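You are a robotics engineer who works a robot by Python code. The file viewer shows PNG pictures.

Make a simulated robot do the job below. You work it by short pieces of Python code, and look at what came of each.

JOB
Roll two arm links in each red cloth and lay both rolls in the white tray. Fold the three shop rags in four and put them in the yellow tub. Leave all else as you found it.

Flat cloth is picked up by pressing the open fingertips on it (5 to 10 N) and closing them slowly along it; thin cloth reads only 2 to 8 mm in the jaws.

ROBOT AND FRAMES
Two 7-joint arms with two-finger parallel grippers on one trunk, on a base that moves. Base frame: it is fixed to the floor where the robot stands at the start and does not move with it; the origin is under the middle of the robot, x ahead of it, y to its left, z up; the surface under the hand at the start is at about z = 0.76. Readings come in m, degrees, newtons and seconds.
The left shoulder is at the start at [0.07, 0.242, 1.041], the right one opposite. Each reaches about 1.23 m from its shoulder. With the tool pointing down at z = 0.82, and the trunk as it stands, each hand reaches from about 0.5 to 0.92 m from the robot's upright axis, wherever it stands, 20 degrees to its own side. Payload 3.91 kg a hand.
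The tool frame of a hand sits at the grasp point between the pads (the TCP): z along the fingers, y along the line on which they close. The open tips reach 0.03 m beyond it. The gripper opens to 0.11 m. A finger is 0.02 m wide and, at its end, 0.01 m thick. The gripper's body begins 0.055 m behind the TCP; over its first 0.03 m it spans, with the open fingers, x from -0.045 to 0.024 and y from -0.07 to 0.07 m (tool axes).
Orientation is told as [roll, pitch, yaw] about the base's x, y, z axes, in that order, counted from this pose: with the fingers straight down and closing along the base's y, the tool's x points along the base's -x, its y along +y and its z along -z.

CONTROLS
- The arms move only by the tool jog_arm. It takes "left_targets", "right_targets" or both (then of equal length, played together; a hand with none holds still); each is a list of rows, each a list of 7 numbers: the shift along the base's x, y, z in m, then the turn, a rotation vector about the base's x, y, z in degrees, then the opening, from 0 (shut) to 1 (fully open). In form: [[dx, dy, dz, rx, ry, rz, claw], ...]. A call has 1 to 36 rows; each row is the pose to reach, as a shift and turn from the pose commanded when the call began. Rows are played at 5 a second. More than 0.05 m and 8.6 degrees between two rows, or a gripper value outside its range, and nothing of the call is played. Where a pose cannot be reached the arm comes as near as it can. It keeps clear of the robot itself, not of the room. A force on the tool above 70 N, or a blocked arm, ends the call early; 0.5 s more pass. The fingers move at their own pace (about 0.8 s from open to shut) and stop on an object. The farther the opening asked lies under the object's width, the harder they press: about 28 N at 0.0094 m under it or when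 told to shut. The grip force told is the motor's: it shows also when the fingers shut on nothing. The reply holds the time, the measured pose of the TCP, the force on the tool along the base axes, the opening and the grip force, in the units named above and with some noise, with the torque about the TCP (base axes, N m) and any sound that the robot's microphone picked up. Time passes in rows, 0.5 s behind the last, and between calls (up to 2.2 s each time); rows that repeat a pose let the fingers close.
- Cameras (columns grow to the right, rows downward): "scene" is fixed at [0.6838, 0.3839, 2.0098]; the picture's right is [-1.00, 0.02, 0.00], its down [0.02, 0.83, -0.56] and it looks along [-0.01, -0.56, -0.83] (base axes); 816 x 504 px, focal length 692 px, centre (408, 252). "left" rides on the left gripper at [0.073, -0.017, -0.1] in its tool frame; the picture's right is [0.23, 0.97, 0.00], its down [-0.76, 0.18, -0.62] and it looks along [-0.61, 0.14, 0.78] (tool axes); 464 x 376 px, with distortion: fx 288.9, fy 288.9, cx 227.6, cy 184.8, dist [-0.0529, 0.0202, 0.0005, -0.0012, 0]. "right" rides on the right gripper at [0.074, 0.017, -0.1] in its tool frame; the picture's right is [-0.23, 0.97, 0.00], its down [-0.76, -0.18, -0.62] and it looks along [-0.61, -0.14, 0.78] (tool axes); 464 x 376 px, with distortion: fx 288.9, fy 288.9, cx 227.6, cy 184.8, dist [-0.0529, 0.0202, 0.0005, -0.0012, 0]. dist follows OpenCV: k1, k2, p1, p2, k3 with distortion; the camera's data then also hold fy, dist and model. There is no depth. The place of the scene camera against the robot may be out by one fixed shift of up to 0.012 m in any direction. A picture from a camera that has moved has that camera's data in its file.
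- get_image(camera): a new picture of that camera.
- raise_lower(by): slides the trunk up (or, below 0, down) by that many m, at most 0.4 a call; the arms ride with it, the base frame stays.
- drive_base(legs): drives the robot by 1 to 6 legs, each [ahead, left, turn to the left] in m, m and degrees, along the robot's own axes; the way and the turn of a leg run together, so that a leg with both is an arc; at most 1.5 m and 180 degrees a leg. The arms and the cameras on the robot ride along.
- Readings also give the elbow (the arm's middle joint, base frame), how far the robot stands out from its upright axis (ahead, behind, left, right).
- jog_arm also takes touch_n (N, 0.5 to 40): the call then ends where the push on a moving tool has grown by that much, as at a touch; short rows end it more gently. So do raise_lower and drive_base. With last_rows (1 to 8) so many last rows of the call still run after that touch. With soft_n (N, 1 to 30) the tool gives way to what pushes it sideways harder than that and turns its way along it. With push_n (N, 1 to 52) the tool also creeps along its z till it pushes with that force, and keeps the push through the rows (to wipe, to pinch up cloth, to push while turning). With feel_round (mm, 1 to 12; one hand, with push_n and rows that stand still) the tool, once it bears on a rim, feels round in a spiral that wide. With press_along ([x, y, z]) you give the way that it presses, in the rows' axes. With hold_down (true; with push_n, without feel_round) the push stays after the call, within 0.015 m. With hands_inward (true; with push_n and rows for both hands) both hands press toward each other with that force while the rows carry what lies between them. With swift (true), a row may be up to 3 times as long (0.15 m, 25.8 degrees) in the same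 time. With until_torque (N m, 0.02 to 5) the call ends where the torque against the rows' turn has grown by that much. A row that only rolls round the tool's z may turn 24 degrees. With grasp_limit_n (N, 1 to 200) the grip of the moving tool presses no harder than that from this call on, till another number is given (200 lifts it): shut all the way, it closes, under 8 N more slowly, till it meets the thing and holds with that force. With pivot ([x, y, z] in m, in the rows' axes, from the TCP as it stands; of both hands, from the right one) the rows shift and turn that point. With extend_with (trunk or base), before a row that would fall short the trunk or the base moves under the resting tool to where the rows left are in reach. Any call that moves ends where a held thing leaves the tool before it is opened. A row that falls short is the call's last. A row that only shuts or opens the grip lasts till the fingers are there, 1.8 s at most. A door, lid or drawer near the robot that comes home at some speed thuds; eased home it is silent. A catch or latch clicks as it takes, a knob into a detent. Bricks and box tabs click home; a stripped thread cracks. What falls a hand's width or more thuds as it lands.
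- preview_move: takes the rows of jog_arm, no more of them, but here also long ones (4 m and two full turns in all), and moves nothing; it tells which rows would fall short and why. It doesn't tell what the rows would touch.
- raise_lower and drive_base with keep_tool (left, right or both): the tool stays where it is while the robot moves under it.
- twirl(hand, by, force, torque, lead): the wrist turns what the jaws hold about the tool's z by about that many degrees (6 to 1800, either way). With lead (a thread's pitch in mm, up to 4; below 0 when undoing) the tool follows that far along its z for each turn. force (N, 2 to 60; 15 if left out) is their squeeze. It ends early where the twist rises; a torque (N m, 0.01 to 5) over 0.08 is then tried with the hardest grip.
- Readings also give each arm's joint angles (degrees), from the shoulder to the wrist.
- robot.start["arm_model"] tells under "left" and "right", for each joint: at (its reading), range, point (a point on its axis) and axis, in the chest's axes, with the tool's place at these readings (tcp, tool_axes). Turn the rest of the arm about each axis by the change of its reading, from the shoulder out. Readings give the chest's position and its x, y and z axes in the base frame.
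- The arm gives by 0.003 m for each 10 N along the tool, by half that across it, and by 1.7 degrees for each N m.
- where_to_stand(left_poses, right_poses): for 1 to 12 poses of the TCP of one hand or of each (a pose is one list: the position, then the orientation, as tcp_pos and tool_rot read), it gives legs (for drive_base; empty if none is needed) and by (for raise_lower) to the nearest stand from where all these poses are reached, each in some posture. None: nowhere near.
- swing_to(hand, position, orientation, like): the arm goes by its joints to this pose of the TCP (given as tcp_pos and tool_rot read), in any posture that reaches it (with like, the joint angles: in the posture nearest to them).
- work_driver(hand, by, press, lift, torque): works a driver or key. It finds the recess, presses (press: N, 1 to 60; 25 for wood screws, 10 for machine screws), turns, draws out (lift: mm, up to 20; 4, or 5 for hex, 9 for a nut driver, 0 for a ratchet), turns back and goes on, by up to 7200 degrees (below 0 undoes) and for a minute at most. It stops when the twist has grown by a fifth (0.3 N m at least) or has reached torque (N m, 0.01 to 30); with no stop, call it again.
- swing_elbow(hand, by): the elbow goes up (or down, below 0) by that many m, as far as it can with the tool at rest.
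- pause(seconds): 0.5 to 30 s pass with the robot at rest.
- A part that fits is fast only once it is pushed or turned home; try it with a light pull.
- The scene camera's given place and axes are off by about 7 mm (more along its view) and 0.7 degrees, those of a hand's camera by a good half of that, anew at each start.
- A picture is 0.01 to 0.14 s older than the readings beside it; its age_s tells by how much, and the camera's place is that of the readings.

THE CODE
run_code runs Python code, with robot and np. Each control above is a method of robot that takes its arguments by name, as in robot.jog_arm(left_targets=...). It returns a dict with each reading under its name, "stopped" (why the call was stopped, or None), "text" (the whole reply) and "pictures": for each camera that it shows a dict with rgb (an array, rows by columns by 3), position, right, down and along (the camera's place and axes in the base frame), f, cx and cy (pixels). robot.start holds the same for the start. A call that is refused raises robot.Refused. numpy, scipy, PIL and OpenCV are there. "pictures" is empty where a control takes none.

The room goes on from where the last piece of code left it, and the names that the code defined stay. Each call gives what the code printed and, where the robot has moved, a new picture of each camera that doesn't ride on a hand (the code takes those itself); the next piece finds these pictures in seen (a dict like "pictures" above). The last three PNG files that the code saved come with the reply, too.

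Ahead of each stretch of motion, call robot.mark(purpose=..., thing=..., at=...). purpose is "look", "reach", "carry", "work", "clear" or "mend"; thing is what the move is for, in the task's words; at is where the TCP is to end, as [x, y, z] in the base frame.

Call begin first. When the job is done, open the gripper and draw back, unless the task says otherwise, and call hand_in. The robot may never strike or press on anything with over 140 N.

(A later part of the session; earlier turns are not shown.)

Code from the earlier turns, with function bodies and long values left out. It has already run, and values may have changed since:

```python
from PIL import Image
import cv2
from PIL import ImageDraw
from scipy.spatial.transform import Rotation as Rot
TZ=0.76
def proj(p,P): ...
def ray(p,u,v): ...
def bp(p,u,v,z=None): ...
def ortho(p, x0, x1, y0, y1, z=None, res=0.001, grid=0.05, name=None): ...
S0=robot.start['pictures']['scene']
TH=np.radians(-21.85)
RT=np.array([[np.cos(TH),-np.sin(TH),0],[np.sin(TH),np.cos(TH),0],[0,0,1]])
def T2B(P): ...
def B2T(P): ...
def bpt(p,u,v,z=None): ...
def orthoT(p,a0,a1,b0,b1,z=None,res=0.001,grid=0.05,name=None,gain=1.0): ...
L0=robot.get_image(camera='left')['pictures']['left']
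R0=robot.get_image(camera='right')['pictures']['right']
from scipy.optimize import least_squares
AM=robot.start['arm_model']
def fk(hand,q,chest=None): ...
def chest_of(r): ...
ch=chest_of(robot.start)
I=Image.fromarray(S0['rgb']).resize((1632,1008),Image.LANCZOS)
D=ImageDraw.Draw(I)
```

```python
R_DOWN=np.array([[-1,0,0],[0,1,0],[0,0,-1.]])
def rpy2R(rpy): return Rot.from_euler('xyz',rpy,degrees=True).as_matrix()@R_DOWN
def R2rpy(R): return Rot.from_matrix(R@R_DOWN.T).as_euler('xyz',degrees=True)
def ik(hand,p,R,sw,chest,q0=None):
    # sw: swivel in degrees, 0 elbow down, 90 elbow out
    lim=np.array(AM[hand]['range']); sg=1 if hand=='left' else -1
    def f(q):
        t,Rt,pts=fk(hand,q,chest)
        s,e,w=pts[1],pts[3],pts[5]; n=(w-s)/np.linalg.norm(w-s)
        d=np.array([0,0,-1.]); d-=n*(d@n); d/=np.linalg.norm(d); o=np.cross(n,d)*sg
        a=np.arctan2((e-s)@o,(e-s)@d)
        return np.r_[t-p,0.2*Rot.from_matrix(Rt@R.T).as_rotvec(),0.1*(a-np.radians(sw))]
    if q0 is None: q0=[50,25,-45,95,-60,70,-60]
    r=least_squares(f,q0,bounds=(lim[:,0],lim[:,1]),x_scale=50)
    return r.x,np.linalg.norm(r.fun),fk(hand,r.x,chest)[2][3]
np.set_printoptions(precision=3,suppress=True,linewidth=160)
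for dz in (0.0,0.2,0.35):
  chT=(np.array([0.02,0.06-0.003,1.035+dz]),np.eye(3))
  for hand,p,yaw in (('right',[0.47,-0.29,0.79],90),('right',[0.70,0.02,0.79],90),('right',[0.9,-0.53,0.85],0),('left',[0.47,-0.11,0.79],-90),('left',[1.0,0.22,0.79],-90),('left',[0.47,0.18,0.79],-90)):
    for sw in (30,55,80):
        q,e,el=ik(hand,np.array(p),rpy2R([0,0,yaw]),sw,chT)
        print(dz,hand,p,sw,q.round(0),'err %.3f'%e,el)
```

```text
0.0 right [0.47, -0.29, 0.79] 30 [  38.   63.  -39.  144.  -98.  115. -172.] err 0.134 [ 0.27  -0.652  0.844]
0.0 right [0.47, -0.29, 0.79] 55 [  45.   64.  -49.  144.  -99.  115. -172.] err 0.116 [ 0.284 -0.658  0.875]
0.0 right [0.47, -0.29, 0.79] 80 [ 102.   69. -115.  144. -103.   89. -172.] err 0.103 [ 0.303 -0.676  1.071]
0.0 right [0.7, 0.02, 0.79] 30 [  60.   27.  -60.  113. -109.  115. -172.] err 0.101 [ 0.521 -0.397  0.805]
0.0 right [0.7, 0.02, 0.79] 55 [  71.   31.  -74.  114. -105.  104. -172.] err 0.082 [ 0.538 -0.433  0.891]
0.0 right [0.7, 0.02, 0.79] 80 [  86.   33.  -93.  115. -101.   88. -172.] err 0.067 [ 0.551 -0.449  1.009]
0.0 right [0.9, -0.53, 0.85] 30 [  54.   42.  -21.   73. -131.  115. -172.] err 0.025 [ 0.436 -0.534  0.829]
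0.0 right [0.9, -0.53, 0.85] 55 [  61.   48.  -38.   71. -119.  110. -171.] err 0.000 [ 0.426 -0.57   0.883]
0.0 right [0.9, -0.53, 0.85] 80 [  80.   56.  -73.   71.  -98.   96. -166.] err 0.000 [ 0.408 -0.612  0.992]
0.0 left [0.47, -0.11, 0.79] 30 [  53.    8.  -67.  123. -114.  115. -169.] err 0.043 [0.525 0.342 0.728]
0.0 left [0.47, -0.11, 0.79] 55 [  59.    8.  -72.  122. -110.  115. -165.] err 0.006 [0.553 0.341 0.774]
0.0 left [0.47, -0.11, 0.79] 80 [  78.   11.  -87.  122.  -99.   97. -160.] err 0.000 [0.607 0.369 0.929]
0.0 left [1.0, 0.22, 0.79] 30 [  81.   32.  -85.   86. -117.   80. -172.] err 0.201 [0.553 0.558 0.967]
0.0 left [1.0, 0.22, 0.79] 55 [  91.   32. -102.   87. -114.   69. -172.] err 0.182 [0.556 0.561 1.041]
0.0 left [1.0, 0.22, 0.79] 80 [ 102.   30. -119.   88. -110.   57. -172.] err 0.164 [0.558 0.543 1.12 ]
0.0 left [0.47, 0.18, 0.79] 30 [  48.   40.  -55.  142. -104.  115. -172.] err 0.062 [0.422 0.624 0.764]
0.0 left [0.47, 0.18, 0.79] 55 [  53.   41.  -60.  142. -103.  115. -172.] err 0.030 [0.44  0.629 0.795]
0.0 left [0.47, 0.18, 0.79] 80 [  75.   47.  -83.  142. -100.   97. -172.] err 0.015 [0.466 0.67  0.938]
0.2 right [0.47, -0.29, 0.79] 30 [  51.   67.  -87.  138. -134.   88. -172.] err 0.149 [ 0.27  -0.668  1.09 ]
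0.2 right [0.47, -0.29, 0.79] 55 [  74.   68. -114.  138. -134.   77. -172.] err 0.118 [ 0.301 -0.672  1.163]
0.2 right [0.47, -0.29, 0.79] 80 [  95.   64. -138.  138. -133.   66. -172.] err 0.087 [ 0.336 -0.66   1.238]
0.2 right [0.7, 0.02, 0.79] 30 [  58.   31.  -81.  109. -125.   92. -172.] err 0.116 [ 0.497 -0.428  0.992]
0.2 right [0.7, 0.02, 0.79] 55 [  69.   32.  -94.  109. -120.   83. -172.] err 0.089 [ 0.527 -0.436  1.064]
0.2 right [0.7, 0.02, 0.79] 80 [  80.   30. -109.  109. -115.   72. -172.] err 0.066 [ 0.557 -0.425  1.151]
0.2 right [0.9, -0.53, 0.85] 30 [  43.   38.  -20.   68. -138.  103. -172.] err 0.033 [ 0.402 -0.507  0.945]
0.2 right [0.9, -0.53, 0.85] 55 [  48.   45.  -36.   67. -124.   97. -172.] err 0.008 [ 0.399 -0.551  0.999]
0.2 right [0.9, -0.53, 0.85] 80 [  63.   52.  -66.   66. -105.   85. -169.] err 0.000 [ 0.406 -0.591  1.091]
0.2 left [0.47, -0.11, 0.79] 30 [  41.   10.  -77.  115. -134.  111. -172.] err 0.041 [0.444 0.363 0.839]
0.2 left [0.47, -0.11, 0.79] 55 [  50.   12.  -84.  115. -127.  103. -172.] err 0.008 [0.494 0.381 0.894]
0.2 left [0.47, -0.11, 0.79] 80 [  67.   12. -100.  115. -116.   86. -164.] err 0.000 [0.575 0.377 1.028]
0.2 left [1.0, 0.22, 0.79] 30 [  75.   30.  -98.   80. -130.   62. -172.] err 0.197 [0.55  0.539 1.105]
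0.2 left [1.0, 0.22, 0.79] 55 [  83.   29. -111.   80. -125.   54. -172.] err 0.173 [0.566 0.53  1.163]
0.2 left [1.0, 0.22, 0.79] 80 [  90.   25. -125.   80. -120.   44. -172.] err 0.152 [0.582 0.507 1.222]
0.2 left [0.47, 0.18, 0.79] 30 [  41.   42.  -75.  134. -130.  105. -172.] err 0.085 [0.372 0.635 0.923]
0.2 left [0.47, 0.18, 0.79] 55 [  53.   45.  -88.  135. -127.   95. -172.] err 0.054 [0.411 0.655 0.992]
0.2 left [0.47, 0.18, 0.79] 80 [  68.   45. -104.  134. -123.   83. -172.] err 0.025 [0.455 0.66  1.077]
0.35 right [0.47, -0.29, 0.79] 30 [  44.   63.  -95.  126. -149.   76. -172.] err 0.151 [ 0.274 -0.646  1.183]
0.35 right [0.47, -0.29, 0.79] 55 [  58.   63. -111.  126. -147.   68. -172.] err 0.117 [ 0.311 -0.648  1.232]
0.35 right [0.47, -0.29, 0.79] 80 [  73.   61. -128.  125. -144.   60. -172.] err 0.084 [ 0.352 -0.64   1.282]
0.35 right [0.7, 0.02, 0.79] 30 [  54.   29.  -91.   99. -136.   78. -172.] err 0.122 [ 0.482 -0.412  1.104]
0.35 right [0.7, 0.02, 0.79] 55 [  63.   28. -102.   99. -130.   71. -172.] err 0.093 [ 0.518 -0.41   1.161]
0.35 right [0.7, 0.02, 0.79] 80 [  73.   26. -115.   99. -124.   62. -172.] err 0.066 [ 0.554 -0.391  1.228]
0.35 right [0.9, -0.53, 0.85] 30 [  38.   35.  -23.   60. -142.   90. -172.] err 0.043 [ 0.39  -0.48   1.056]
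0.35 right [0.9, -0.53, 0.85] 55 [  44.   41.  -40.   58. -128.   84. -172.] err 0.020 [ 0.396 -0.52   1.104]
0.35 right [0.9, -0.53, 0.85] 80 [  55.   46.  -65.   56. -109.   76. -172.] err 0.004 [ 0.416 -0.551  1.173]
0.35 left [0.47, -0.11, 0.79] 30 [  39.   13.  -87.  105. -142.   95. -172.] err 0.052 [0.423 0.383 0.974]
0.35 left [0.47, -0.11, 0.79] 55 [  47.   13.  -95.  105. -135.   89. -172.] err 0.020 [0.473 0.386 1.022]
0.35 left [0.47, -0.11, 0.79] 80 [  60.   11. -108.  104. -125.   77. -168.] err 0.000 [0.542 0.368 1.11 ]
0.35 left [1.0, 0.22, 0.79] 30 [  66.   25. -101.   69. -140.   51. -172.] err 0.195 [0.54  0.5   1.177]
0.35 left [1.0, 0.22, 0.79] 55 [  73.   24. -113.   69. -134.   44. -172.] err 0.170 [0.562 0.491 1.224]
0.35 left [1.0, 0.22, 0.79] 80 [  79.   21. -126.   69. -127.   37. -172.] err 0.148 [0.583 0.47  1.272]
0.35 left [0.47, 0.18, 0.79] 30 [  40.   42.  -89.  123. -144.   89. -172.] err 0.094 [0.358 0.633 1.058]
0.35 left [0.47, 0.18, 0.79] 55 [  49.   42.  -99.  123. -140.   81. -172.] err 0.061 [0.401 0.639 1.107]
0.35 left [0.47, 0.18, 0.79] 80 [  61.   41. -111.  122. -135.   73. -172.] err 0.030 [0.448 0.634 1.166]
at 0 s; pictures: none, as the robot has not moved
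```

```python
def ikm(hand,p,R,sw,chest,flip):
    best=None
    for j7 in (-100,0,100):
        q0=[70,35,-85,100,(90 if flip else -90),(-85 if flip else 85),j7]
        r=ik(hand,np.array(p,float),R,sw,chest,q0)
        if best is None or r[1]<best[1]-1e-5: best=r
    return best
chT=(np.array([0.02,0.127,1.035+0.15]),np.eye(3))
for hand,p,yaw,flip in (('right',[0.47,-0.29,0.79],90,1),('right',[0.47,0.0,0.79],90,1),('right',[0.70,0.0,0.79],90,1),('right',[0.70,0.0,1.1],90,1),('right',[0.9,-0.53,0.85],0,1),('right',[0.97,-0.18,0.79],0,1),('left',[0.47,-0.11,0.79],90,0),('left',[1.03,0.22,0.79],90,0),('left',[0.47,0.18,0.79],90,0)):
    for sw in (60,90):
        q,e,el=ikm(hand,p,rpy2R([0,0,yaw]),sw,chT,flip)
        print(hand,p,sw,q.round(0),'err %.3f'%e,el)
r=robot.preview_move(right_targets=[[0.45,0.35,0.2,0,0,60,1]])
print(r['text'])
print(robot.where_to_stand(left_poses=[list(T2B([1.04,0.22,0.79]))+[0,0,68],list(T2B([0.47,0.18,0.79]))+[0,0,68]],right_poses=[list(T2B([0.47,0.0,0.79]))+[0,0,68],list(T2B([0.9,-0.53,0.83]))+[0,0,0]]))
```

```text
right [0.47, -0.29, 0.79] 60 [ -11.   52.    1.  134.   55. -107.  -55.] err 0.000 [ 0.055 -0.541  0.856]
right [0.47, -0.29, 0.79] 90 [  3.  78. -27. 134.  65. -82. -41.] err 0.000 [ 0.121 -0.639  1.064]
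right [0.47, 0.0, 0.79] 60 [  33.   43.  -59.  137.   54. -107.  -14.] err 0.000 [ 0.326 -0.462  0.854]
right [0.47, 0.0, 0.79] 90 [  71.   48. -101.  137.   64.  -82.    1.] err 0.000 [ 0.445 -0.493  1.062]
right [0.7, 0.0, 0.79] 60 [  45.   36.  -57.  109.   58. -104.  -31.] err 0.000 [ 0.421 -0.404  0.883]
right [0.7, 0.0, 0.79] 90 [ 74.  42. -94. 109.  75. -80. -21.] err 0.000 [ 0.492 -0.446  1.073]
right [0.7, 0.0, 1.1] 60 [  72.   37.  -56.  113.   85. -115.  -19.] err 0.010 [ 0.515 -0.415  1.07 ]
right [0.7, 0.0, 1.1] 90 [ 97.  43. -88. 113.  98. -95. -20.] err 0.000 [ 0.496 -0.455  1.244]
right [0.9, -0.53, 0.85] 60 [ 54.  49. -39.  62.  60. -97.   1.] err 0.000 [ 0.402 -0.504  0.994]
right [0.9, -0.53, 0.85] 90 [ 75.  56. -82.  62.  85. -82.   5.] err 0.000 [ 0.404 -0.54   1.11 ]
right [0.97, -0.18, 0.79] 60 [ 58.  30. -53.  65.  58. -95.  25.] err 0.000 [ 0.504 -0.361  0.957]
right [0.97, -0.18, 0.79] 90 [ 76.  35. -89.  65.  83. -79.  30.] err 0.000 [ 0.529 -0.396  1.078]
left [0.47, -0.11, 0.79] 60 [  55.    5.  -84.  111. -122.  104.   10.] err 0.000 [0.528 0.377 0.88 ]
left [0.47, -0.11, 0.79] 90 [  78.    3. -104.  111. -106.   80.   21.] err 0.000 [0.61  0.362 1.072]
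left [1.03, 0.22, 0.79] 60 [  67.   11.  -62.   47. -122.   91.  -60.] err 0.000 [0.582 0.443 0.994]
left [1.03, 0.22, 0.79] 90 [ 78.  14. -92.  47. -95.  79. -56.] err 0.000 [0.603 0.463 1.078]
left [0.47, 0.18, 0.79] 60 [  42.   36.  -70.  133. -125.  107.   -5.] err 0.000 [0.4   0.66  0.855]
left [0.47, 0.18, 0.79] 90 [  75.   37. -104.  133. -114.   82.    9.] err 0.000 [0.515 0.671 1.064]
every row is in reach
{'stopped': None, 'text': 'legs: [[0.3, -0.15, 0.0]]\nby: 0.3', 'legs': [[0.3, -0.15, 0.0]], 'by': 0.3, 'pictures': {}}
at 0 s; pictures: scene
```

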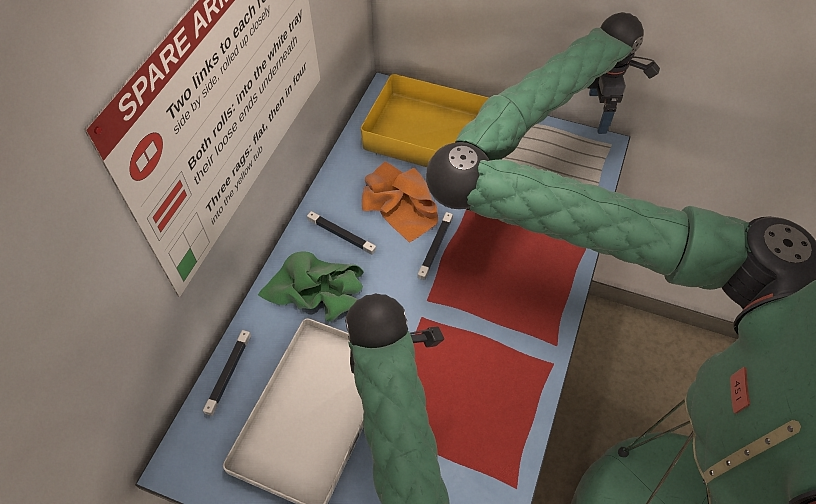

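```python
p0=np.array(robot.start['left_tcp_pos'])
for x in (0.92,0.98,1.04,1.08):
  for z in (0.79,0.64):
    d=np.array([x,0.09,z])-p0
    print(x,z,robot.preview_move(left_targets=[[*d,0,0,90,1]])['text'])
for x,y in ((0.47,-0.24),(0.45,0.05),(0.40,0.05)):
    d=np.array([x,y,0.64])-p0
    print(x,y,robot.preview_move(left_targets=[[*d,0,0,90,1]])['text'])
```

```text
0.92 0.79 every row is in reach
0.92 0.64 every row is in reach
0.98 0.79 every row is in reach
0.98 0.64 every row is in reach
1.04 0.79 every row is in reach
1.04 0.64 every row is in reach
1.08 0.79 every row is in reach
1.08 0.64 every row is in reach
0.47 -0.24 every row is in reach
0.45 0.05 every row is in reach
0.4 0.05 every row is in reach
at 0 s; pictures: scene
```

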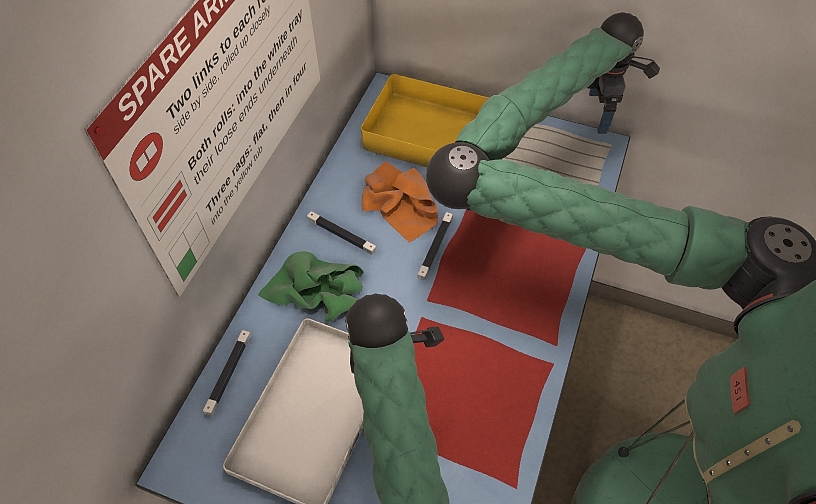

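```python
from scipy.spatial.transform import Slerp
ST={'r':robot.start}; LOG=[]; GC={'left':0.11,'right':0.11}
def upd(r):
    if 'left_tcp_pos' in r: ST['r']=r; LOG.append({k:v for k,v in r.items() if k!='pictures'})
    return r
def pose(h):
    r=ST['r']; return B2T(r[h+'_tcp_pos']), RT.T@rpy2R(r[h+'_tool_rot'])
def TR(yaw=0,ta=0,tb=0):
    # table-frame orientation: yaw, then lean so that the fingers point toward +a by ta and toward +b by tb
    return Rot.from_euler('y',-ta,degrees=True).as_matrix()@Rot.from_euler('x',tb,degrees=True).as_matrix()@rpy2R([0,0,yaw])
def show(r=None):
    r=r or ST['r']
    print('t',r['time'],'stopped:',r.get('stopped'), '| sound:',[ (k,v) for k,v in r.items() if 'sound' in k])
    for h in ('left','right'):
        p=B2T(r[h+'_tcp_pos']); R=RT.T@rpy2R(r[h+'_tool_rot'])
        print(' ',h[0].upper(),np.round(p,4).tolist(),'rpy',R2rpy(R).round(1),'F',B2T(r[h+'_force']).round(1),'w',r[h+'_grip_width'],'gf',r[h+'_gripper_force'],'el',B2T(r[h+'_elbow']).round(2),'q',np.round(r[h+'_joint angles']).astype(int))
def W(p=None,R=None,g=None,v=0.04,n=None,d=None): return dict(p=p,R=R,g=g,v=v,n=n,d=d)
def plan(left=None,right=None,smooth=1,astep=7.0):
    hs={h:w for h,w in (('left',left),('right',right)) if w}
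    K=max(len(w) for w in hs.values()); key={}
    for h,w in hs.items():
        p,R=pose(h); g=GC[h]; ks=[(p,R,g,0.04,None)]
        for i in range(K):
            x=w[i] if i<len(w) else W()
            if x['p'] is not None: p=np.array(x['p'],float)
            if x['d'] is not None: p=p+np.array(x['d'],float)
            if x['R'] is not None: R=x['R']
            if x['g'] is not None: g=x['g']
            ks.append((p,R,g,x['v'],x['n']))
        key[h]=ks
    ns=[]
    for i in range(1,K+1):
        n=1
        for h,ks in key.items():
            a,b=ks[i-1],ks[i]
            n=max(n,np.linalg.norm(b[0]-a[0])/b[3],np.degrees(Rot.from_matrix(b[1]@a[1].T).magnitude())/astep,b[4] or 0)
        ns.append(int(np.ceil(n-1e-6)))
    s=np.r_[0,np.cumsum(ns)]; t=np.arange(0,s[-1]+1); out={}
    for h,ks in key.items():
        P=np.stack([np.interp(t,s,[k[0][j] for k in ks]) for j in range(3)],1)
        G=np.interp(t,s,[k[2] for k in ks])
        Rs=Slerp(s,Rot.from_matrix([k[1] for k in ks]))(t)
        RV=(Rs*Rot.from_matrix(ks[0][1]).inv()).as_rotvec(degrees=True)
        X=np.c_[P-ks[0][0],RV]
        for _ in range(smooth):
            Xp=np.r_[X[:1],X,X[-1:],X[-1:]]; X=0.25*Xp[:-2]+0.5*Xp[1:-1]+0.25*Xp[2:]; X[0]=0; G=np.r_[G,G[-1]]
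        out[h]=np.c_[T2B(X[:,:3]),T2B(X[:,3:]),np.clip(G/0.11,0,1)][1:]
    return out
def rebase(rows,k):
    b=rows[k-1]; o=rows[k:].copy(); o[:,:3]-=b[:3]
    o[:,3:6]=(Rot.from_rotvec(o[:,3:6],degrees=True)*Rot.from_rotvec(b[3:6],degrees=True).inv()).as_rotvec(degrees=True); return o
def go(left=None,right=None,smooth=1,quiet=False,astep=7.0,dry=False,**kw):
    rows=plan(left,right,smooth,astep)
    N=len(next(iter(rows.values())))
    if dry:
        idx=np.unique(np.linspace(0,N-1,min(N,36)).round().astype(int))
        print(N,'rows;',robot.preview_move(**{h+'_targets':x[idx].tolist() for h,x in rows.items()})['text']); return
    while True:
        r=upd(robot.jog_arm(**{h+'_targets':x[:36].tolist() for h,x in rows.items()},**kw))
        for h,x in rows.items(): GC[h]=x[:36][-1,6]*0.11
        if len(next(iter(rows.values())))<=36 or r['stopped']: break
        rows={h:rebase(x,36) for h,x in rows.items()}
    if not quiet: show(r)
    return r
def mark(purpose,thing,at): robot.mark(purpose=purpose,thing=thing,at=[float(x) for x in T2B(at)])
mark('reach','arm links',[0.70,-0.36,1.10])
r=upd(robot.raise_lower(by=0.15)); show()
go(right=[W([0.70,-0.36,1.10],TR(50))],dry=True)
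r=go(right=[W([0.70,-0.36,1.10],TR(50))])
print(r['text']); print(r['pictures'].keys())
```

```text
t 2.3 stopped: None | sound: []
  L [0.7072, 0.2033, 1.1216] rpy [ 0.1  0.2 22.2] F [-0.2  0.  -0.1] w 0.1099 gf 0.0 el [0.39 0.59 1.25] q [  96   21  -83   99  -84   98 -101]
  R [0.5153, -0.6219, 1.0558] rpy [ 0.   0.  21.8] F [ 0.1 -0.2  0.1] w 0.1099 gf 0.1 el [ 0.69 -0.16  1.24] q [ 96  14  85 124  84  91  42]
10 rows; every row is in reach
t 7.9 stopped: None | sound: []
  L [0.7066, 0.2032, 1.1227] rpy [ 0.1  0.2 22.2] F [-0.2 -0.1  0. ] w 0.1099 gf 0.0 el [0.39 0.59 1.25] q [  96   21  -83   99  -84   98 -101]
  R [0.6979, -0.3595, 1.1023] rpy [-0.1  0.1 49.8] F [-0.1 -0.4  0.1] w 0.1099 gf 0.1 el [0.48 0.   1.57] q [137 -10 121 123  54  54  65]
time: 7.9
left_tcp_pos: [0.7315, -0.0744, 1.1227]
left_tool_rot: [0.1, 0.2, 0.3]
left_force: [-0.2, 0.0, 0.0]
left_torque: [0.0, -0.03, 0.01]
left_grip_width: 0.1099
left_gripper_force: 0.0
left_joint angles: [95.7, 21.1, -83.1, 98.9, -83.7, 98.0, -101.2]
left_elbow: [0.585, 0.403, 1.247]
right_tcp_pos: [0.514, -0.5934, 1.1023]
right_tool_rot: [-0.1, 0.1, 27.9]
right_force: [-0.2, -0.3, 0.1]
right_torque: [0.04, -0.03, 0.0]
right_grip_width: 0.1099
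right_gripper_force: 0.1
right_joint angles: [137.3, -10.3, 120.7, 122.6, 54.0, 53.9, 64.9]
right_elbow: [0.449, -0.177, 1.573]
right joints allow a turn about the tool's z of: [120.0, -290.0]
trunk travel left (down, up): [-0.636, 0.304]
robot x, y, heading: [0.0002, 0.0013, 0.2]
stands out: [0.78, 0.27, 0.48, 0.66]
chest position: [0.0117, -0.0011, 1.1903]
chest axes: [[1.0, 0.0001, -0.0098], [-0.0001, 1.0, 0.0009], [0.0098, -0.0009, 1.0]]
dict_keys([])
at 8 s; pictures: scene
```

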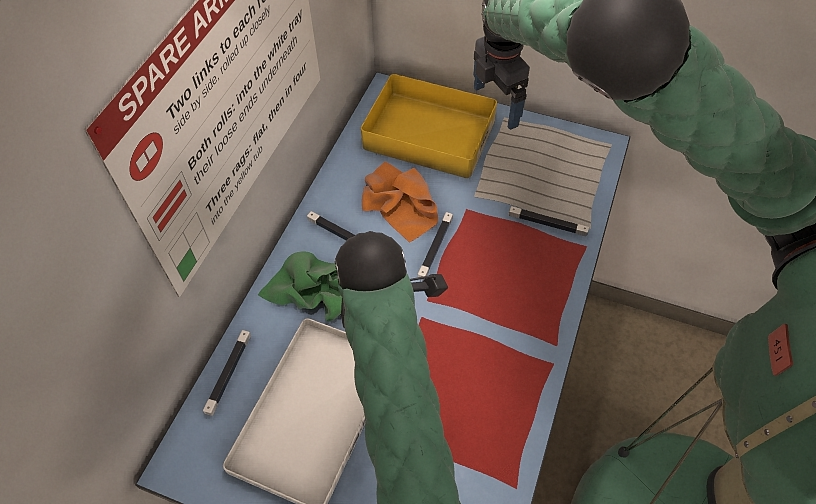

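```python
S1=seen['scene']; S1r=ST['r']
R1=robot.get_image(camera='right')['pictures']['right']; L1=robot.get_image(camera='left')['pictures']['left']
q,e,el=ikm('right',[0.68,-0.40,1.08],rpy2R([0,0,90]),95,chest_of(ST['r']),1)
print(q,e,el)
robot.mark(purpose='reach',thing='arm links',at=[0.68,-0.40,1.08])
try:
    r=upd(robot.swing_to(hand='right',position=[0.68,-0.40,1.08],orientation=[0,0,90],like=[float(x) for x in q])); show(); print(r['text'])
except robot.Refused as ex: print('refused',ex)
Image.fromarray(np.hstack([L1['rgb'],R1['rgb']])).resize((1856,752),Image.LANCZOS).save('h.png')
```

```text
[ 111.53    67.304 -107.164  113.425   98.67   -89.273  -45.152] 1.1861129925835628e-08 [ 0.3   -0.726  1.271]
refused it found no way there; nothing moved
at 8 s; pictures: scene, h.png
```

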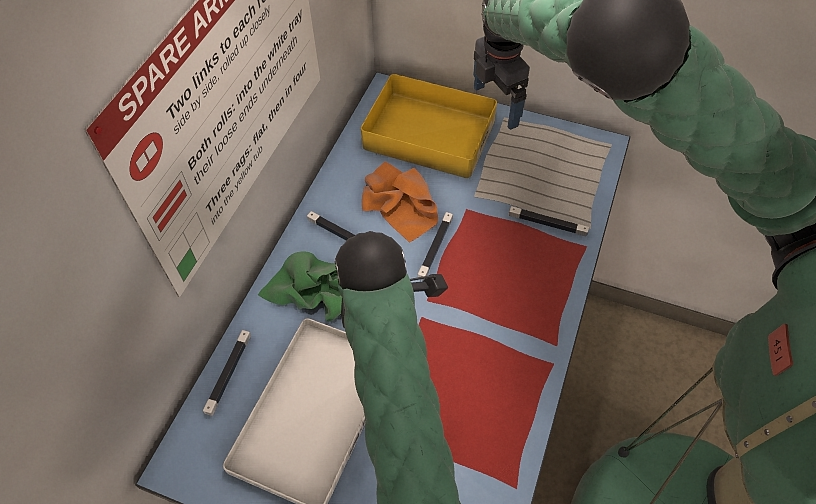

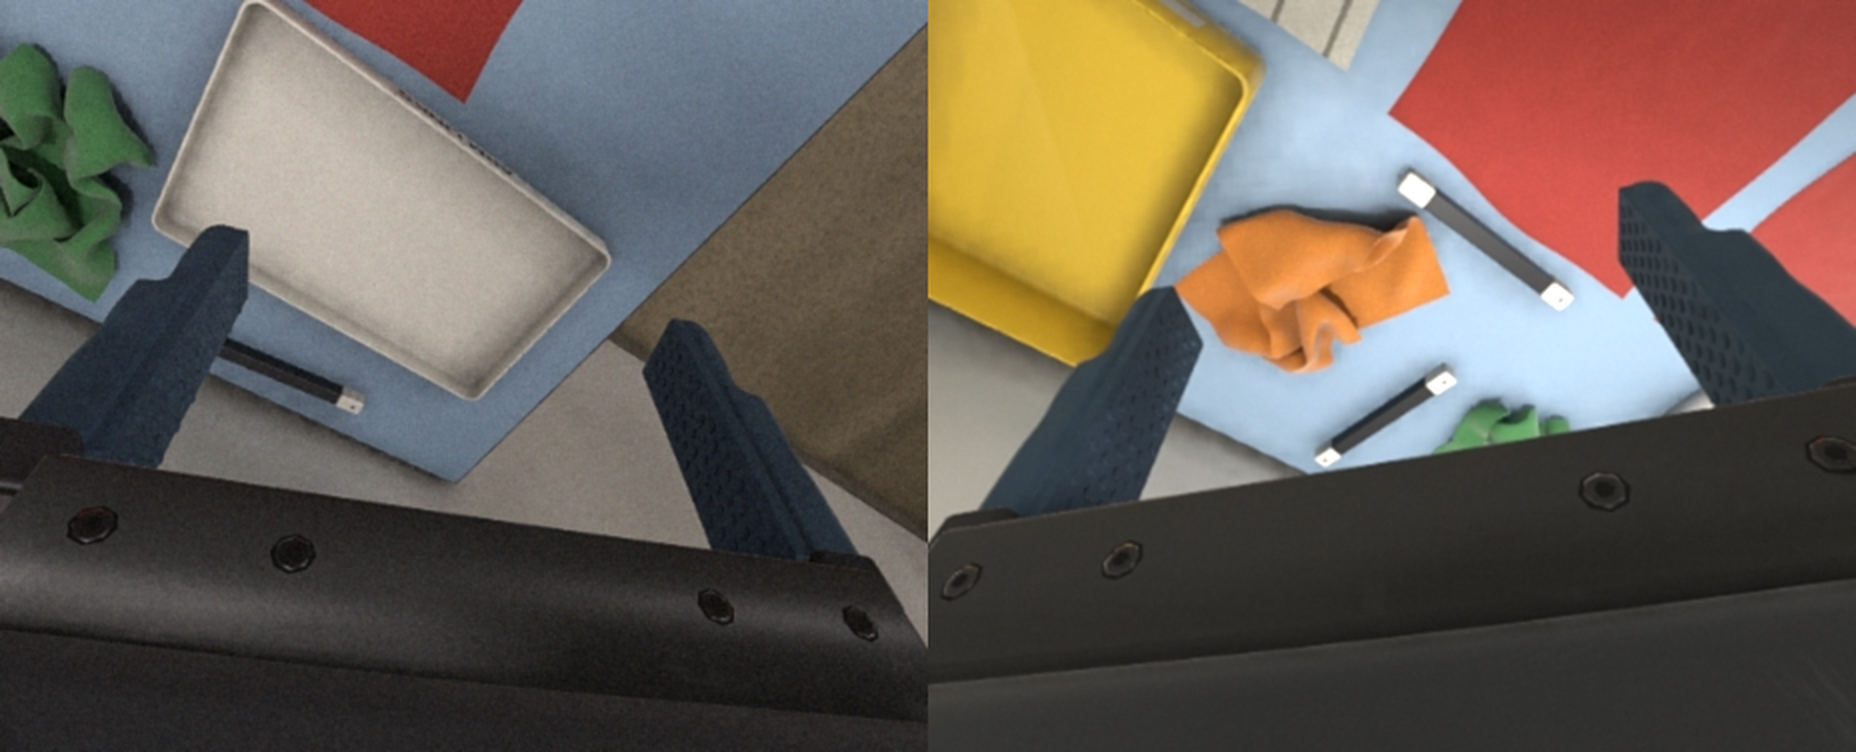

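```python
robot.mark(purpose='reach',thing='arm links',at=[float(x) for x in T2B([0.51,-0.46,1.10])])
r=upd(robot.drive_base(legs=[[0.024,0.129,-22.05]])); show(); print(r['text'])
c,A=chest_of(ST['r']); chT=(B2T(c),RT.T@A)
q0=np.array(ST['r']['right_joint angles'])
q2,e,el=ikm('right',[0.70,-0.25,1.10],rpy2R([0,0,90]),80,chT,1); print(q2,e,el)
def seg(qa,qb,n=25):
    P=[fk('right',qa+(qb-qa)*t,chT) for t in np.linspace(0,1,n)]
    T=np.array([x[0] for x in P]); a,b=T[0],T[-1]; u=np.clip((T-a)@(b-a)/((b-a)@(b-a)),0,1)
    dev=np.linalg.norm(T-(a+u[:,None]*(b-a)),axis=1).max()
    allp=np.concatenate([T]+[x[2][3:] for x in P])
    return dev,T[:,2].min()-min(a[2],b[2]),allp.min(0),allp.max(0),b
qm=(q0+q2)/2
for j1 in (60,75,90,qm[0]):
    qq=qm.copy(); qq[0]=j1; print(qq); print('  ',seg(q0,qq)); print('  ',seg(qq,q2))
```

```text
t 10.1 stopped: None | sound: []
  L [0.7305, 0.0582, 1.1226] rpy [0.1 0.2 0.3] F [-0.2  0.  -0.2] w 0.1099 gf 0.1 el [0.58 0.54 1.25] q [  96   21  -83   99  -84   98 -101]
  R [0.5126, -0.461, 1.1023] rpy [ 0.   0.1 28.4] F [-0.1 -0.1  0.2] w 0.1099 gf 0.0 el [ 0.45 -0.04  1.57] q [137 -10 121 123  54  54  64]
time: 10.1
left_tcp_pos: [0.6997, -0.2179, 1.1226]
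left_tool_rot: [0.1, 0.2, -21.6]
left_force: [-0.2, 0.1, -0.2]
left_torque: [-0.01, -0.02, 0.0]
left_grip_width: 0.1099
left_gripper_force: 0.1
left_joint angles: [95.7, 21.1, -83.1, 98.9, -83.7, 98.0, -101.2]
left_elbow: [0.741, 0.28, 1.247]
right_tcp_pos: [0.3042, -0.6187, 1.1023]
right_tool_rot: [0.0, 0.1, 6.5]
right_force: [-0.1, -0.1, 0.2]
right_torque: [0.01, -0.02, 0.0]
right_grip_width: 0.1099
right_gripper_force: 0.0
right_joint angles: [137.4, -10.3, 120.8, 122.6, 53.9, 53.9, 64.4]
right_elbow: [0.398, -0.208, 1.574]
trunk travel left (down, up): [-0.636, 0.304]
robot x, y, heading: [0.0457, 0.1251, -22.0]
stands out: [0.78, 0.27, 0.48, 0.66]
chest position: [0.0591, 0.1182, 1.1903]
chest axes: [[0.928, -0.3725, -0.01], [0.3725, 0.928, 0.0007], [0.009, -0.0044, 1.0]]
[  84.065   63.894  -71.632  110.783   92.278 -103.014  -43.276] 1.238987170892403e-09 [ 0.34  -0.578  1.176]
[ 60.     26.797  24.584 116.691  73.089 -24.557  10.562]
   (np.float64(0.46853589582897515), np.float64(-0.008626829769548872), array([ 0.166, -0.755,  0.983]), array([ 0.594, -0.042,  1.683]), array([ 0.534, -0.425,  1.659]))
   (np.float64(0.29060572493330344), np.float64(0.0), array([ 0.34 , -0.578,  0.983]), array([ 0.753, -0.083,  1.672]), array([ 0.7 , -0.25,  1.1 ]))
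[ 75.     26.797  24.584 116.691  73.089 -24.557  10.562]
   (np.float64(0.4411786531406623), np.float64(-0.001958977045839916), array([ 0.125, -0.755,  1.101]), array([ 0.582, -0.042,  1.763]), array([ 0.397, -0.424,  1.763]))
   (np.float64(0.311846169367724), np.float64(0.0), array([ 0.34 , -0.578,  1.1  ]), array([ 0.746, -0.083,  1.777]), array([ 0.7 , -0.25,  1.1 ]))
[ 90.     26.797  24.584 116.691  73.089 -24.557  10.562]
   (np.float64(0.4095163134373393), np.float64(0.0), array([ 0.065, -0.755,  1.11 ]), array([ 0.562, -0.042,  1.828]), array([ 0.238, -0.424,  1.828]))
   (np.float64(0.34368209596864735), np.float64(0.0), array([ 0.238, -0.578,  1.1  ]), array([ 0.74 , -0.083,  1.85 ]), array([ 0.7 , -0.25,  1.1 ]))
[110.733  26.797  24.584 116.691  73.089 -24.557  10.562]
   (np.float64(0.3648443006642765), np.float64(0.0), array([-0.058, -0.755,  1.11 ]), array([ 0.51 , -0.042,  1.846]), array([ 0.003, -0.424,  1.846]))
   (np.float64(0.4051709190299887), np.float64(0.0), array([ 0.003, -0.578,  1.1  ]), array([ 0.734, -0.083,  1.902]), array([ 0.7 , -0.25,  1.1 ]))
at 10 s; pictures: scene
```

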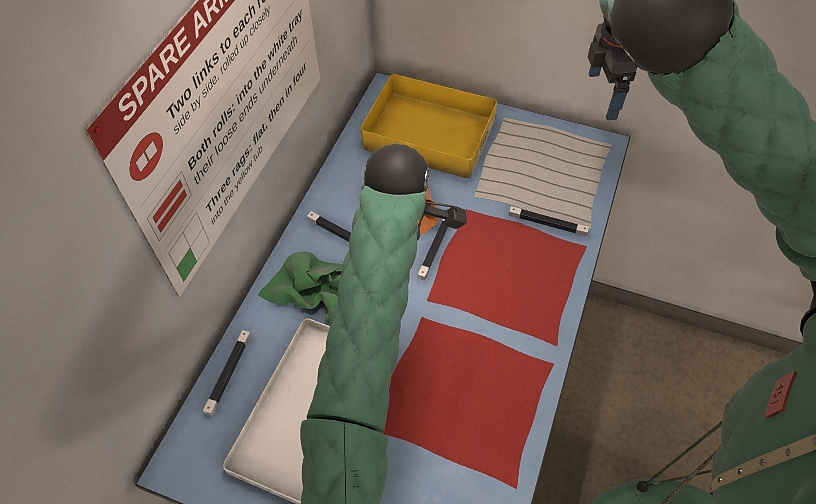

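```python
def snap(cams=('left','right','scene'),name='h.png',scale=2):
    o={}
    for c in cams:
        p=robot.get_image(camera=c)['pictures'][c]; p['rd']=dict(LOG[-1]); p['cam']=c; o[c]=p
    hs=[o[c]['rgb'] for c in cams if c!='scene']
    if hs and name:
        im=np.hstack(hs); Image.fromarray(im).resize((im.shape[1]*scale,im.shape[0]*scale),Image.LANCZOS).save(name)
    return o
P2=snap()
S2=P2['scene']
Image.fromarray(S2['rgb'][40:504,120:650]).resize((1590,1392),Image.LANCZOS).save('scene.png')
```

```text
at 10 s; pictures: h.png, scene.png
```

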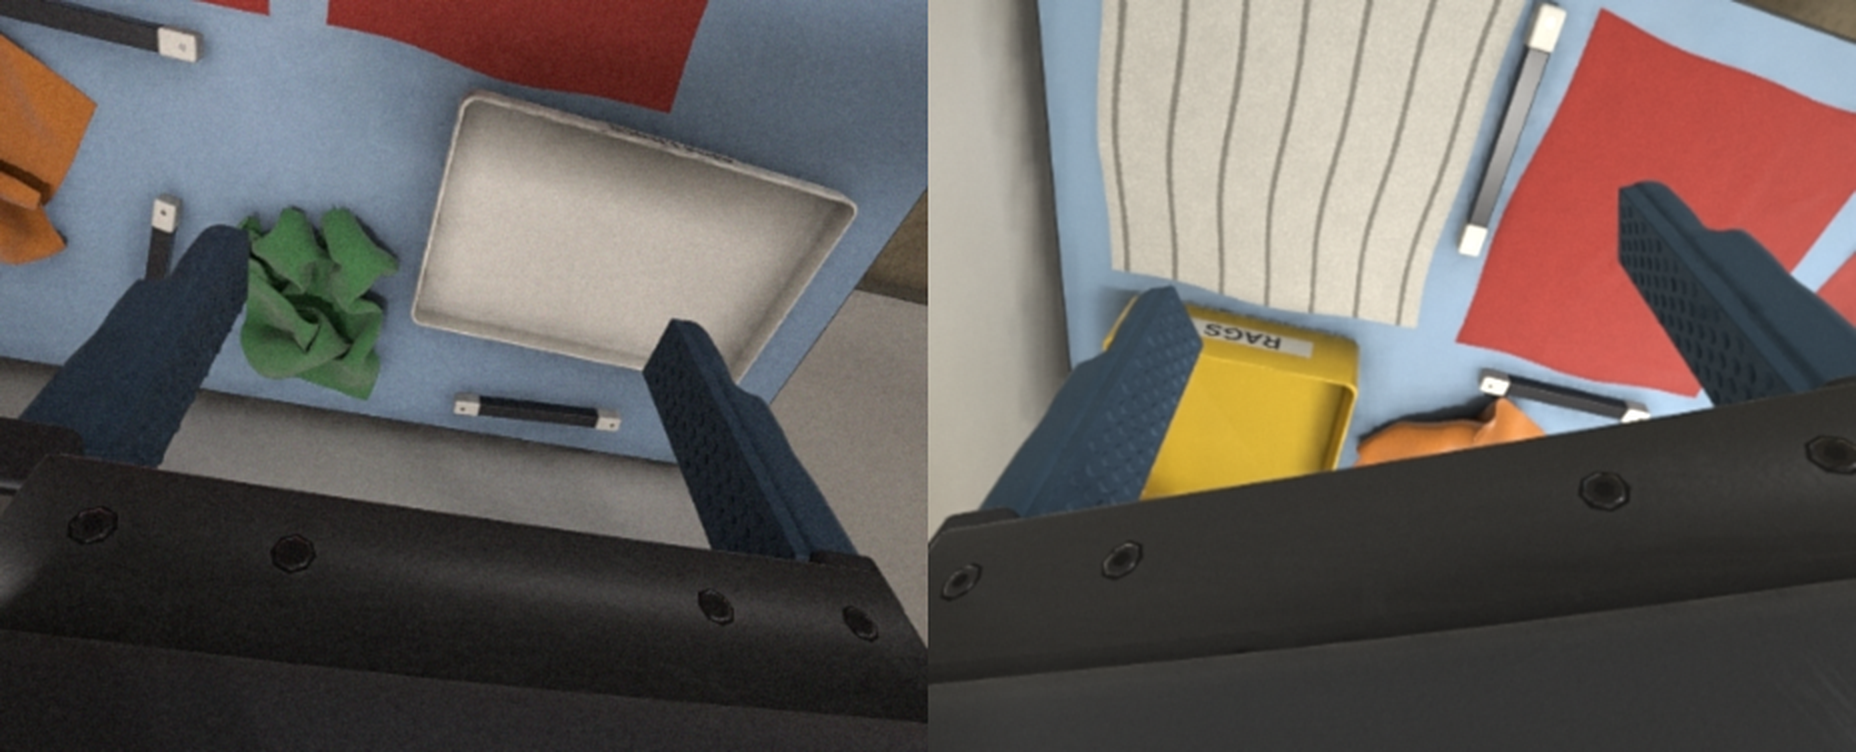

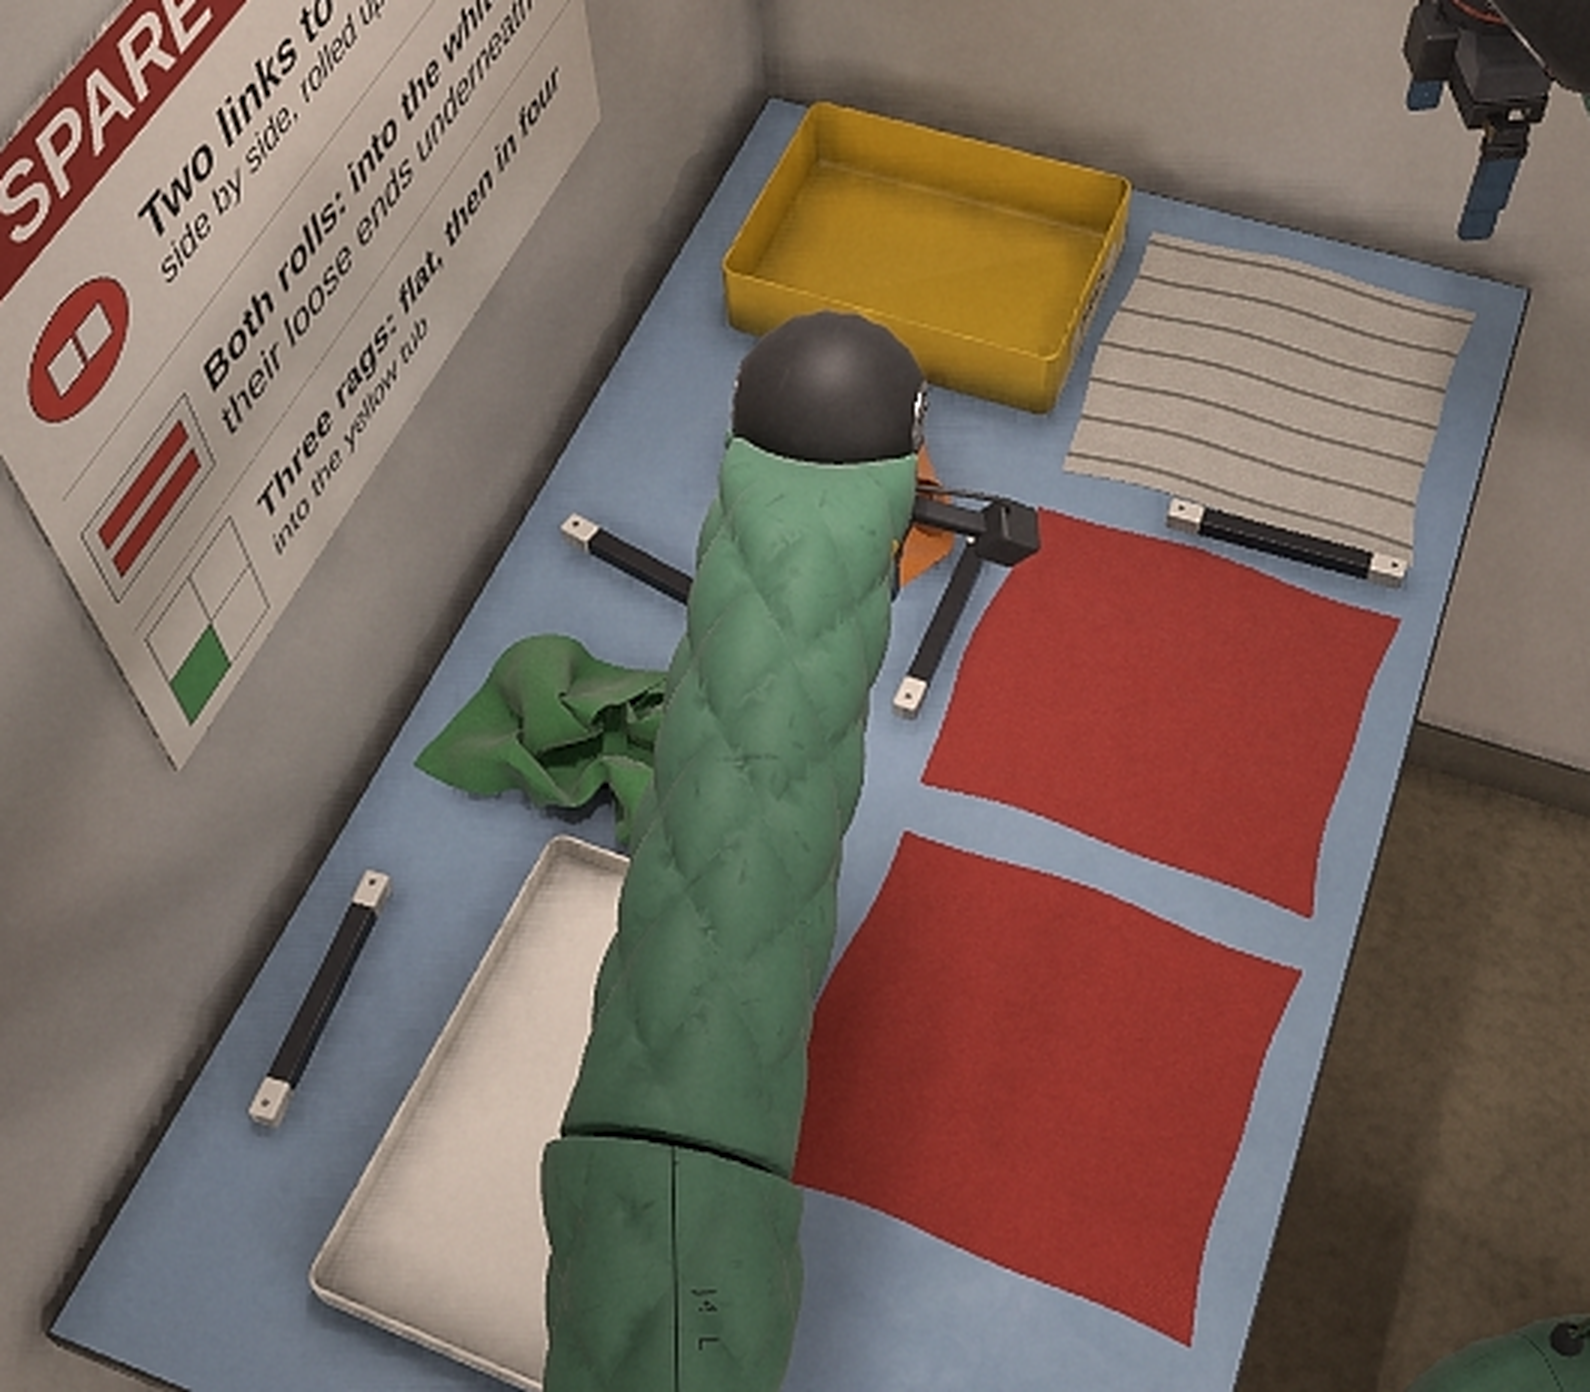

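```python
L0['rd']=R0['rd']=S0['rd']=robot.start; L1['rd']=R1['rd']=S1['rd']=S1r
for p,c in ((L0,'left'),(L1,'left'),(R0,'right'),(R1,'right'),(S0,'scene'),(S1,'scene')): p['cam']=c
CAL={'scene':np.zeros(6),'left':np.zeros(6),'right':np.zeros(6)}
def cal(p,C=None):
    C=C or CAL; x=C[p['cam']]; M=np.stack([p['right'],p['down'],p['along']],1)
    M2=M@Rot.from_rotvec(x[3:]).as_matrix(); o=dict(p)
    o['position']=np.array(p['position'])+M@x[:3]; o['right'],o['down'],o['along']=M2.T; return o
def sc(x,y,s=3,o=(120,40)): return ((x+0.5)/s-0.5+o[0],(y+0.5)/s-0.5+o[1])
def hc(x,y,s=2): return (((x%(464*s))+0.5)/s-0.5,(y+0.5)/s-0.5)
OBS=[]
for n,xy in dict(c1NL=(1191,1347),c1NR=(1301,970),c1FR=(905,831),c2NL=(1312,917),c2NR=(1400,620),c2FL=(921,781),c2FR=(1039,507),sFL=(1063,470),sFR=(1151,235),sNR=(1475,315),tBL=(48,1333),tBR=(770,97),tFR=(1529,289),h1R=(371,883),h1L=(265,1103),h2F=(574,526),h3L=(908,695),h4F=(1182,510),h4N=(1393,567),g=(414,765)).items(): OBS.append((S2,n,sc(*xy)))
for n,xy in dict(h2N=(741,494),h3R=(896,432),o=(822,485)).items(): OBS.append((S0,n,sc(*xy,s=2,o=(0,0))))
for n,xy in dict(c1FL=(671,112),c1FR=(328,24),c2FL=(269,14),h3L=(181,47),h2N=(164,213),h1R=(463,407),h1L=(611,426),g=(369,400),o=(97,103)).items(): OBS.append((P2['left'],n,hc(*xy)))
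for n,xy in dict(c2NR=(1602,8),c2FR=(1457,342),c2FL=(1699,397),sFL=(1417,327),sFR=(1112,269),h3R=(1490,385)).items(): OBS.append((P2['right'],n,hc(*xy)))
for n,xy in dict(c1FL=(465,102),tBL=(457,482),g=(96,301),h1L=(353,405)).items(): OBS.append((L1,n,hc(*xy)))
for n,xy in dict(sFL=(1345,70),c2FR=(1389,114),c2FL=(1623,298),h3L=(1560,298),h2N=(1443,380),h2F=(1325,460),o=(1448,292)).items(): OBS.append((R1,n,hc(*xy)))
OBS.append((L0,'c1FL',hc(469,171)))
def tool(rd,h,v): return np.array(rd[h+'_tcp_pos'])+rpy2R(rd[h+'_tool_rot'])@np.array(v)
KN=[(S0,tool(S0['rd'],'right',[0,0.065,0.03]),(602.0,132.3),1),(S0,tool(S0['rd'],'right',[0,-0.055,0.03]),(593.3,94.8),1),
    (S2,tool(S2['rd'],'right',[0,0.065,0.03]),sc(1476,238),1),(S2,tool(S2['rd'],'right',[0,-0.055,0.03]),sc(1421,108),1),(S1,tool(S1['rd'],'right',[0,0.065,0.03]),(514,127),1.5)]
TIP=[(P2['left'],'left',(1,-1),hc(248,232)),(P2['left'],'left',(-1,-1),hc(248,298)),(P2['left'],'left',(1,1),hc(672,320)),(P2['left'],'left',(-1,1),hc(643,372)),
     (P2['right'],'right',(1,-1),hc(244,287)),(P2['right'],'right',(-1,-1),hc(276,344)),(P2['right'],'right',(1,1),hc(691,191)),(P2['right'],'right',(-1,1),hc(691,260))]
def fit(zfix=None):
    names=sorted(set(o[1] for o in OBS)); x0=[0]*18+[0.76,0.018,0.01,0.03]
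    for n in names:
        o=[o for o in OBS if o[1]==n][0]; x0+=list(bp(o[0],*o[2])[:2])
    def f(x):
        C={'scene':x[:6],'left':x[6:12],'right':x[12:18]}; res=[]
        for p,n,uv in OBS:
            i=22+2*names.index(n); z=x[18]+(x[19] if n[0]=='h' else 0 if n[0]=='t' else 0.0015)
            res+=list((proj(cal(p,C),[x[i],x[i+1],z])-uv)/0.7)
        for p,P,uv,s in KN: res+=list((proj(cal(p,C),P)-uv)/s)
        for p,h,(sx,sy),uv in TIP: res+=list((proj(cal(p,C),tool(p['rd'],h,[sx*x[20],sy*0.055,x[21]]))-uv)/1.5)
        res+=list(x[:3]/0.01)+list(x[3:6]/0.012)
        for k in (6,12): res+=list(x[k:k+3]/0.003)+list(x[k+3:k+6]/0.006)
        res+=[(x[18]-0.76)/0.01 if zfix is None else (x[18]-zfix)/0.0003,(x[21]-0.03)/0.0015]
        return np.array(res)
    r=least_squares(f,x0,loss='soft_l1',x_scale=0.01); x=r.x
    CAL.update({'scene':x[:6],'left':x[6:12],'right':x[12:18]})
    for k,v in CAL.items(): print(k,(v[:3]*1000).round(1),np.degrees(v[3:]).round(2))
    print('table,linkh,tipw,tipz',x[18:22].round(4),'rms',np.sqrt(np.mean(r.fun**2)))
    for i,(p,n,uv) in enumerate(OBS):
        e=r.fun[2*i:2*i+2]*0.7
        if np.abs(e).max()>1.2: print('  res',p['cam'],n,e)
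    print('KN',r.fun[2*len(OBS):2*len(OBS)+2*len(KN)].round(1)); print('TIP',r.fun[2*len(OBS)+2*len(KN):][:16].round(1))
    return {n:B2T([x[22+2*i],x[23+2*i],0])[:2] for i,n in enumerate(names)},x
F,x=fit()
for n,v in F.items(): print(n,v.round(4).tolist())
```

```text
scene [ -2.1   1.4 -10.3] [ 0.39 -0.83 -0.3 ]
left [-0.1 -6.1 -3. ] [-0.08 -0.54  0.17]
right [-1.7  3.4  5.8] [ 0.3  -0.45  0.18]
table,linkh,tipw,tipz [0.759 0.016 0.009 0.03 ] rms 0.5396233133917437
  res scene o [-1.292 -0.296]
  res right c2FL [-1.22  -0.104]
KN [ 0.1  0.7  0.2  0.9  0.1 -0.7  1.  -0.2  0.2 -0.2]
TIP [ 0.2  0.4  0.  -0.2 -0.1 -0.3 -0.  -0.1  0.3  0.1 -0.3  0.2 -0.  -0.2 -0.2  0.5]
c1FL [0.7271, 0.2227]
c1FR [0.7278, -0.0365]
c1NL [0.4466, 0.2291]
c1NR [0.447, -0.032]
c2FL [0.7306, -0.0769]
c2FR [0.7307, -0.3357]
c2NL [0.4499, -0.0723]
c2NR [0.4497, -0.3323]
g [1.0691, 0.0378]
h1L [1.0329, 0.2968]
h1R [1.045, 0.136]
h2F [1.0492, -0.1844]
h2N [0.8906, -0.1529]
h3L [0.7612, -0.1323]
h3R [0.7601, -0.293]
h4F [0.6262, -0.3615]
h4N [0.4657, -0.3654]
o [0.8183, -0.2039]
sFL [0.725, -0.3772]
sFR [0.7342, -0.6472]
sNR [0.461, -0.6513]
tBL [1.0866, 0.4661]
tBR [1.1018, -0.6922]
tFR [0.4254, -0.6973]
at 10 s; pictures: none, as the robot has not moved
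```

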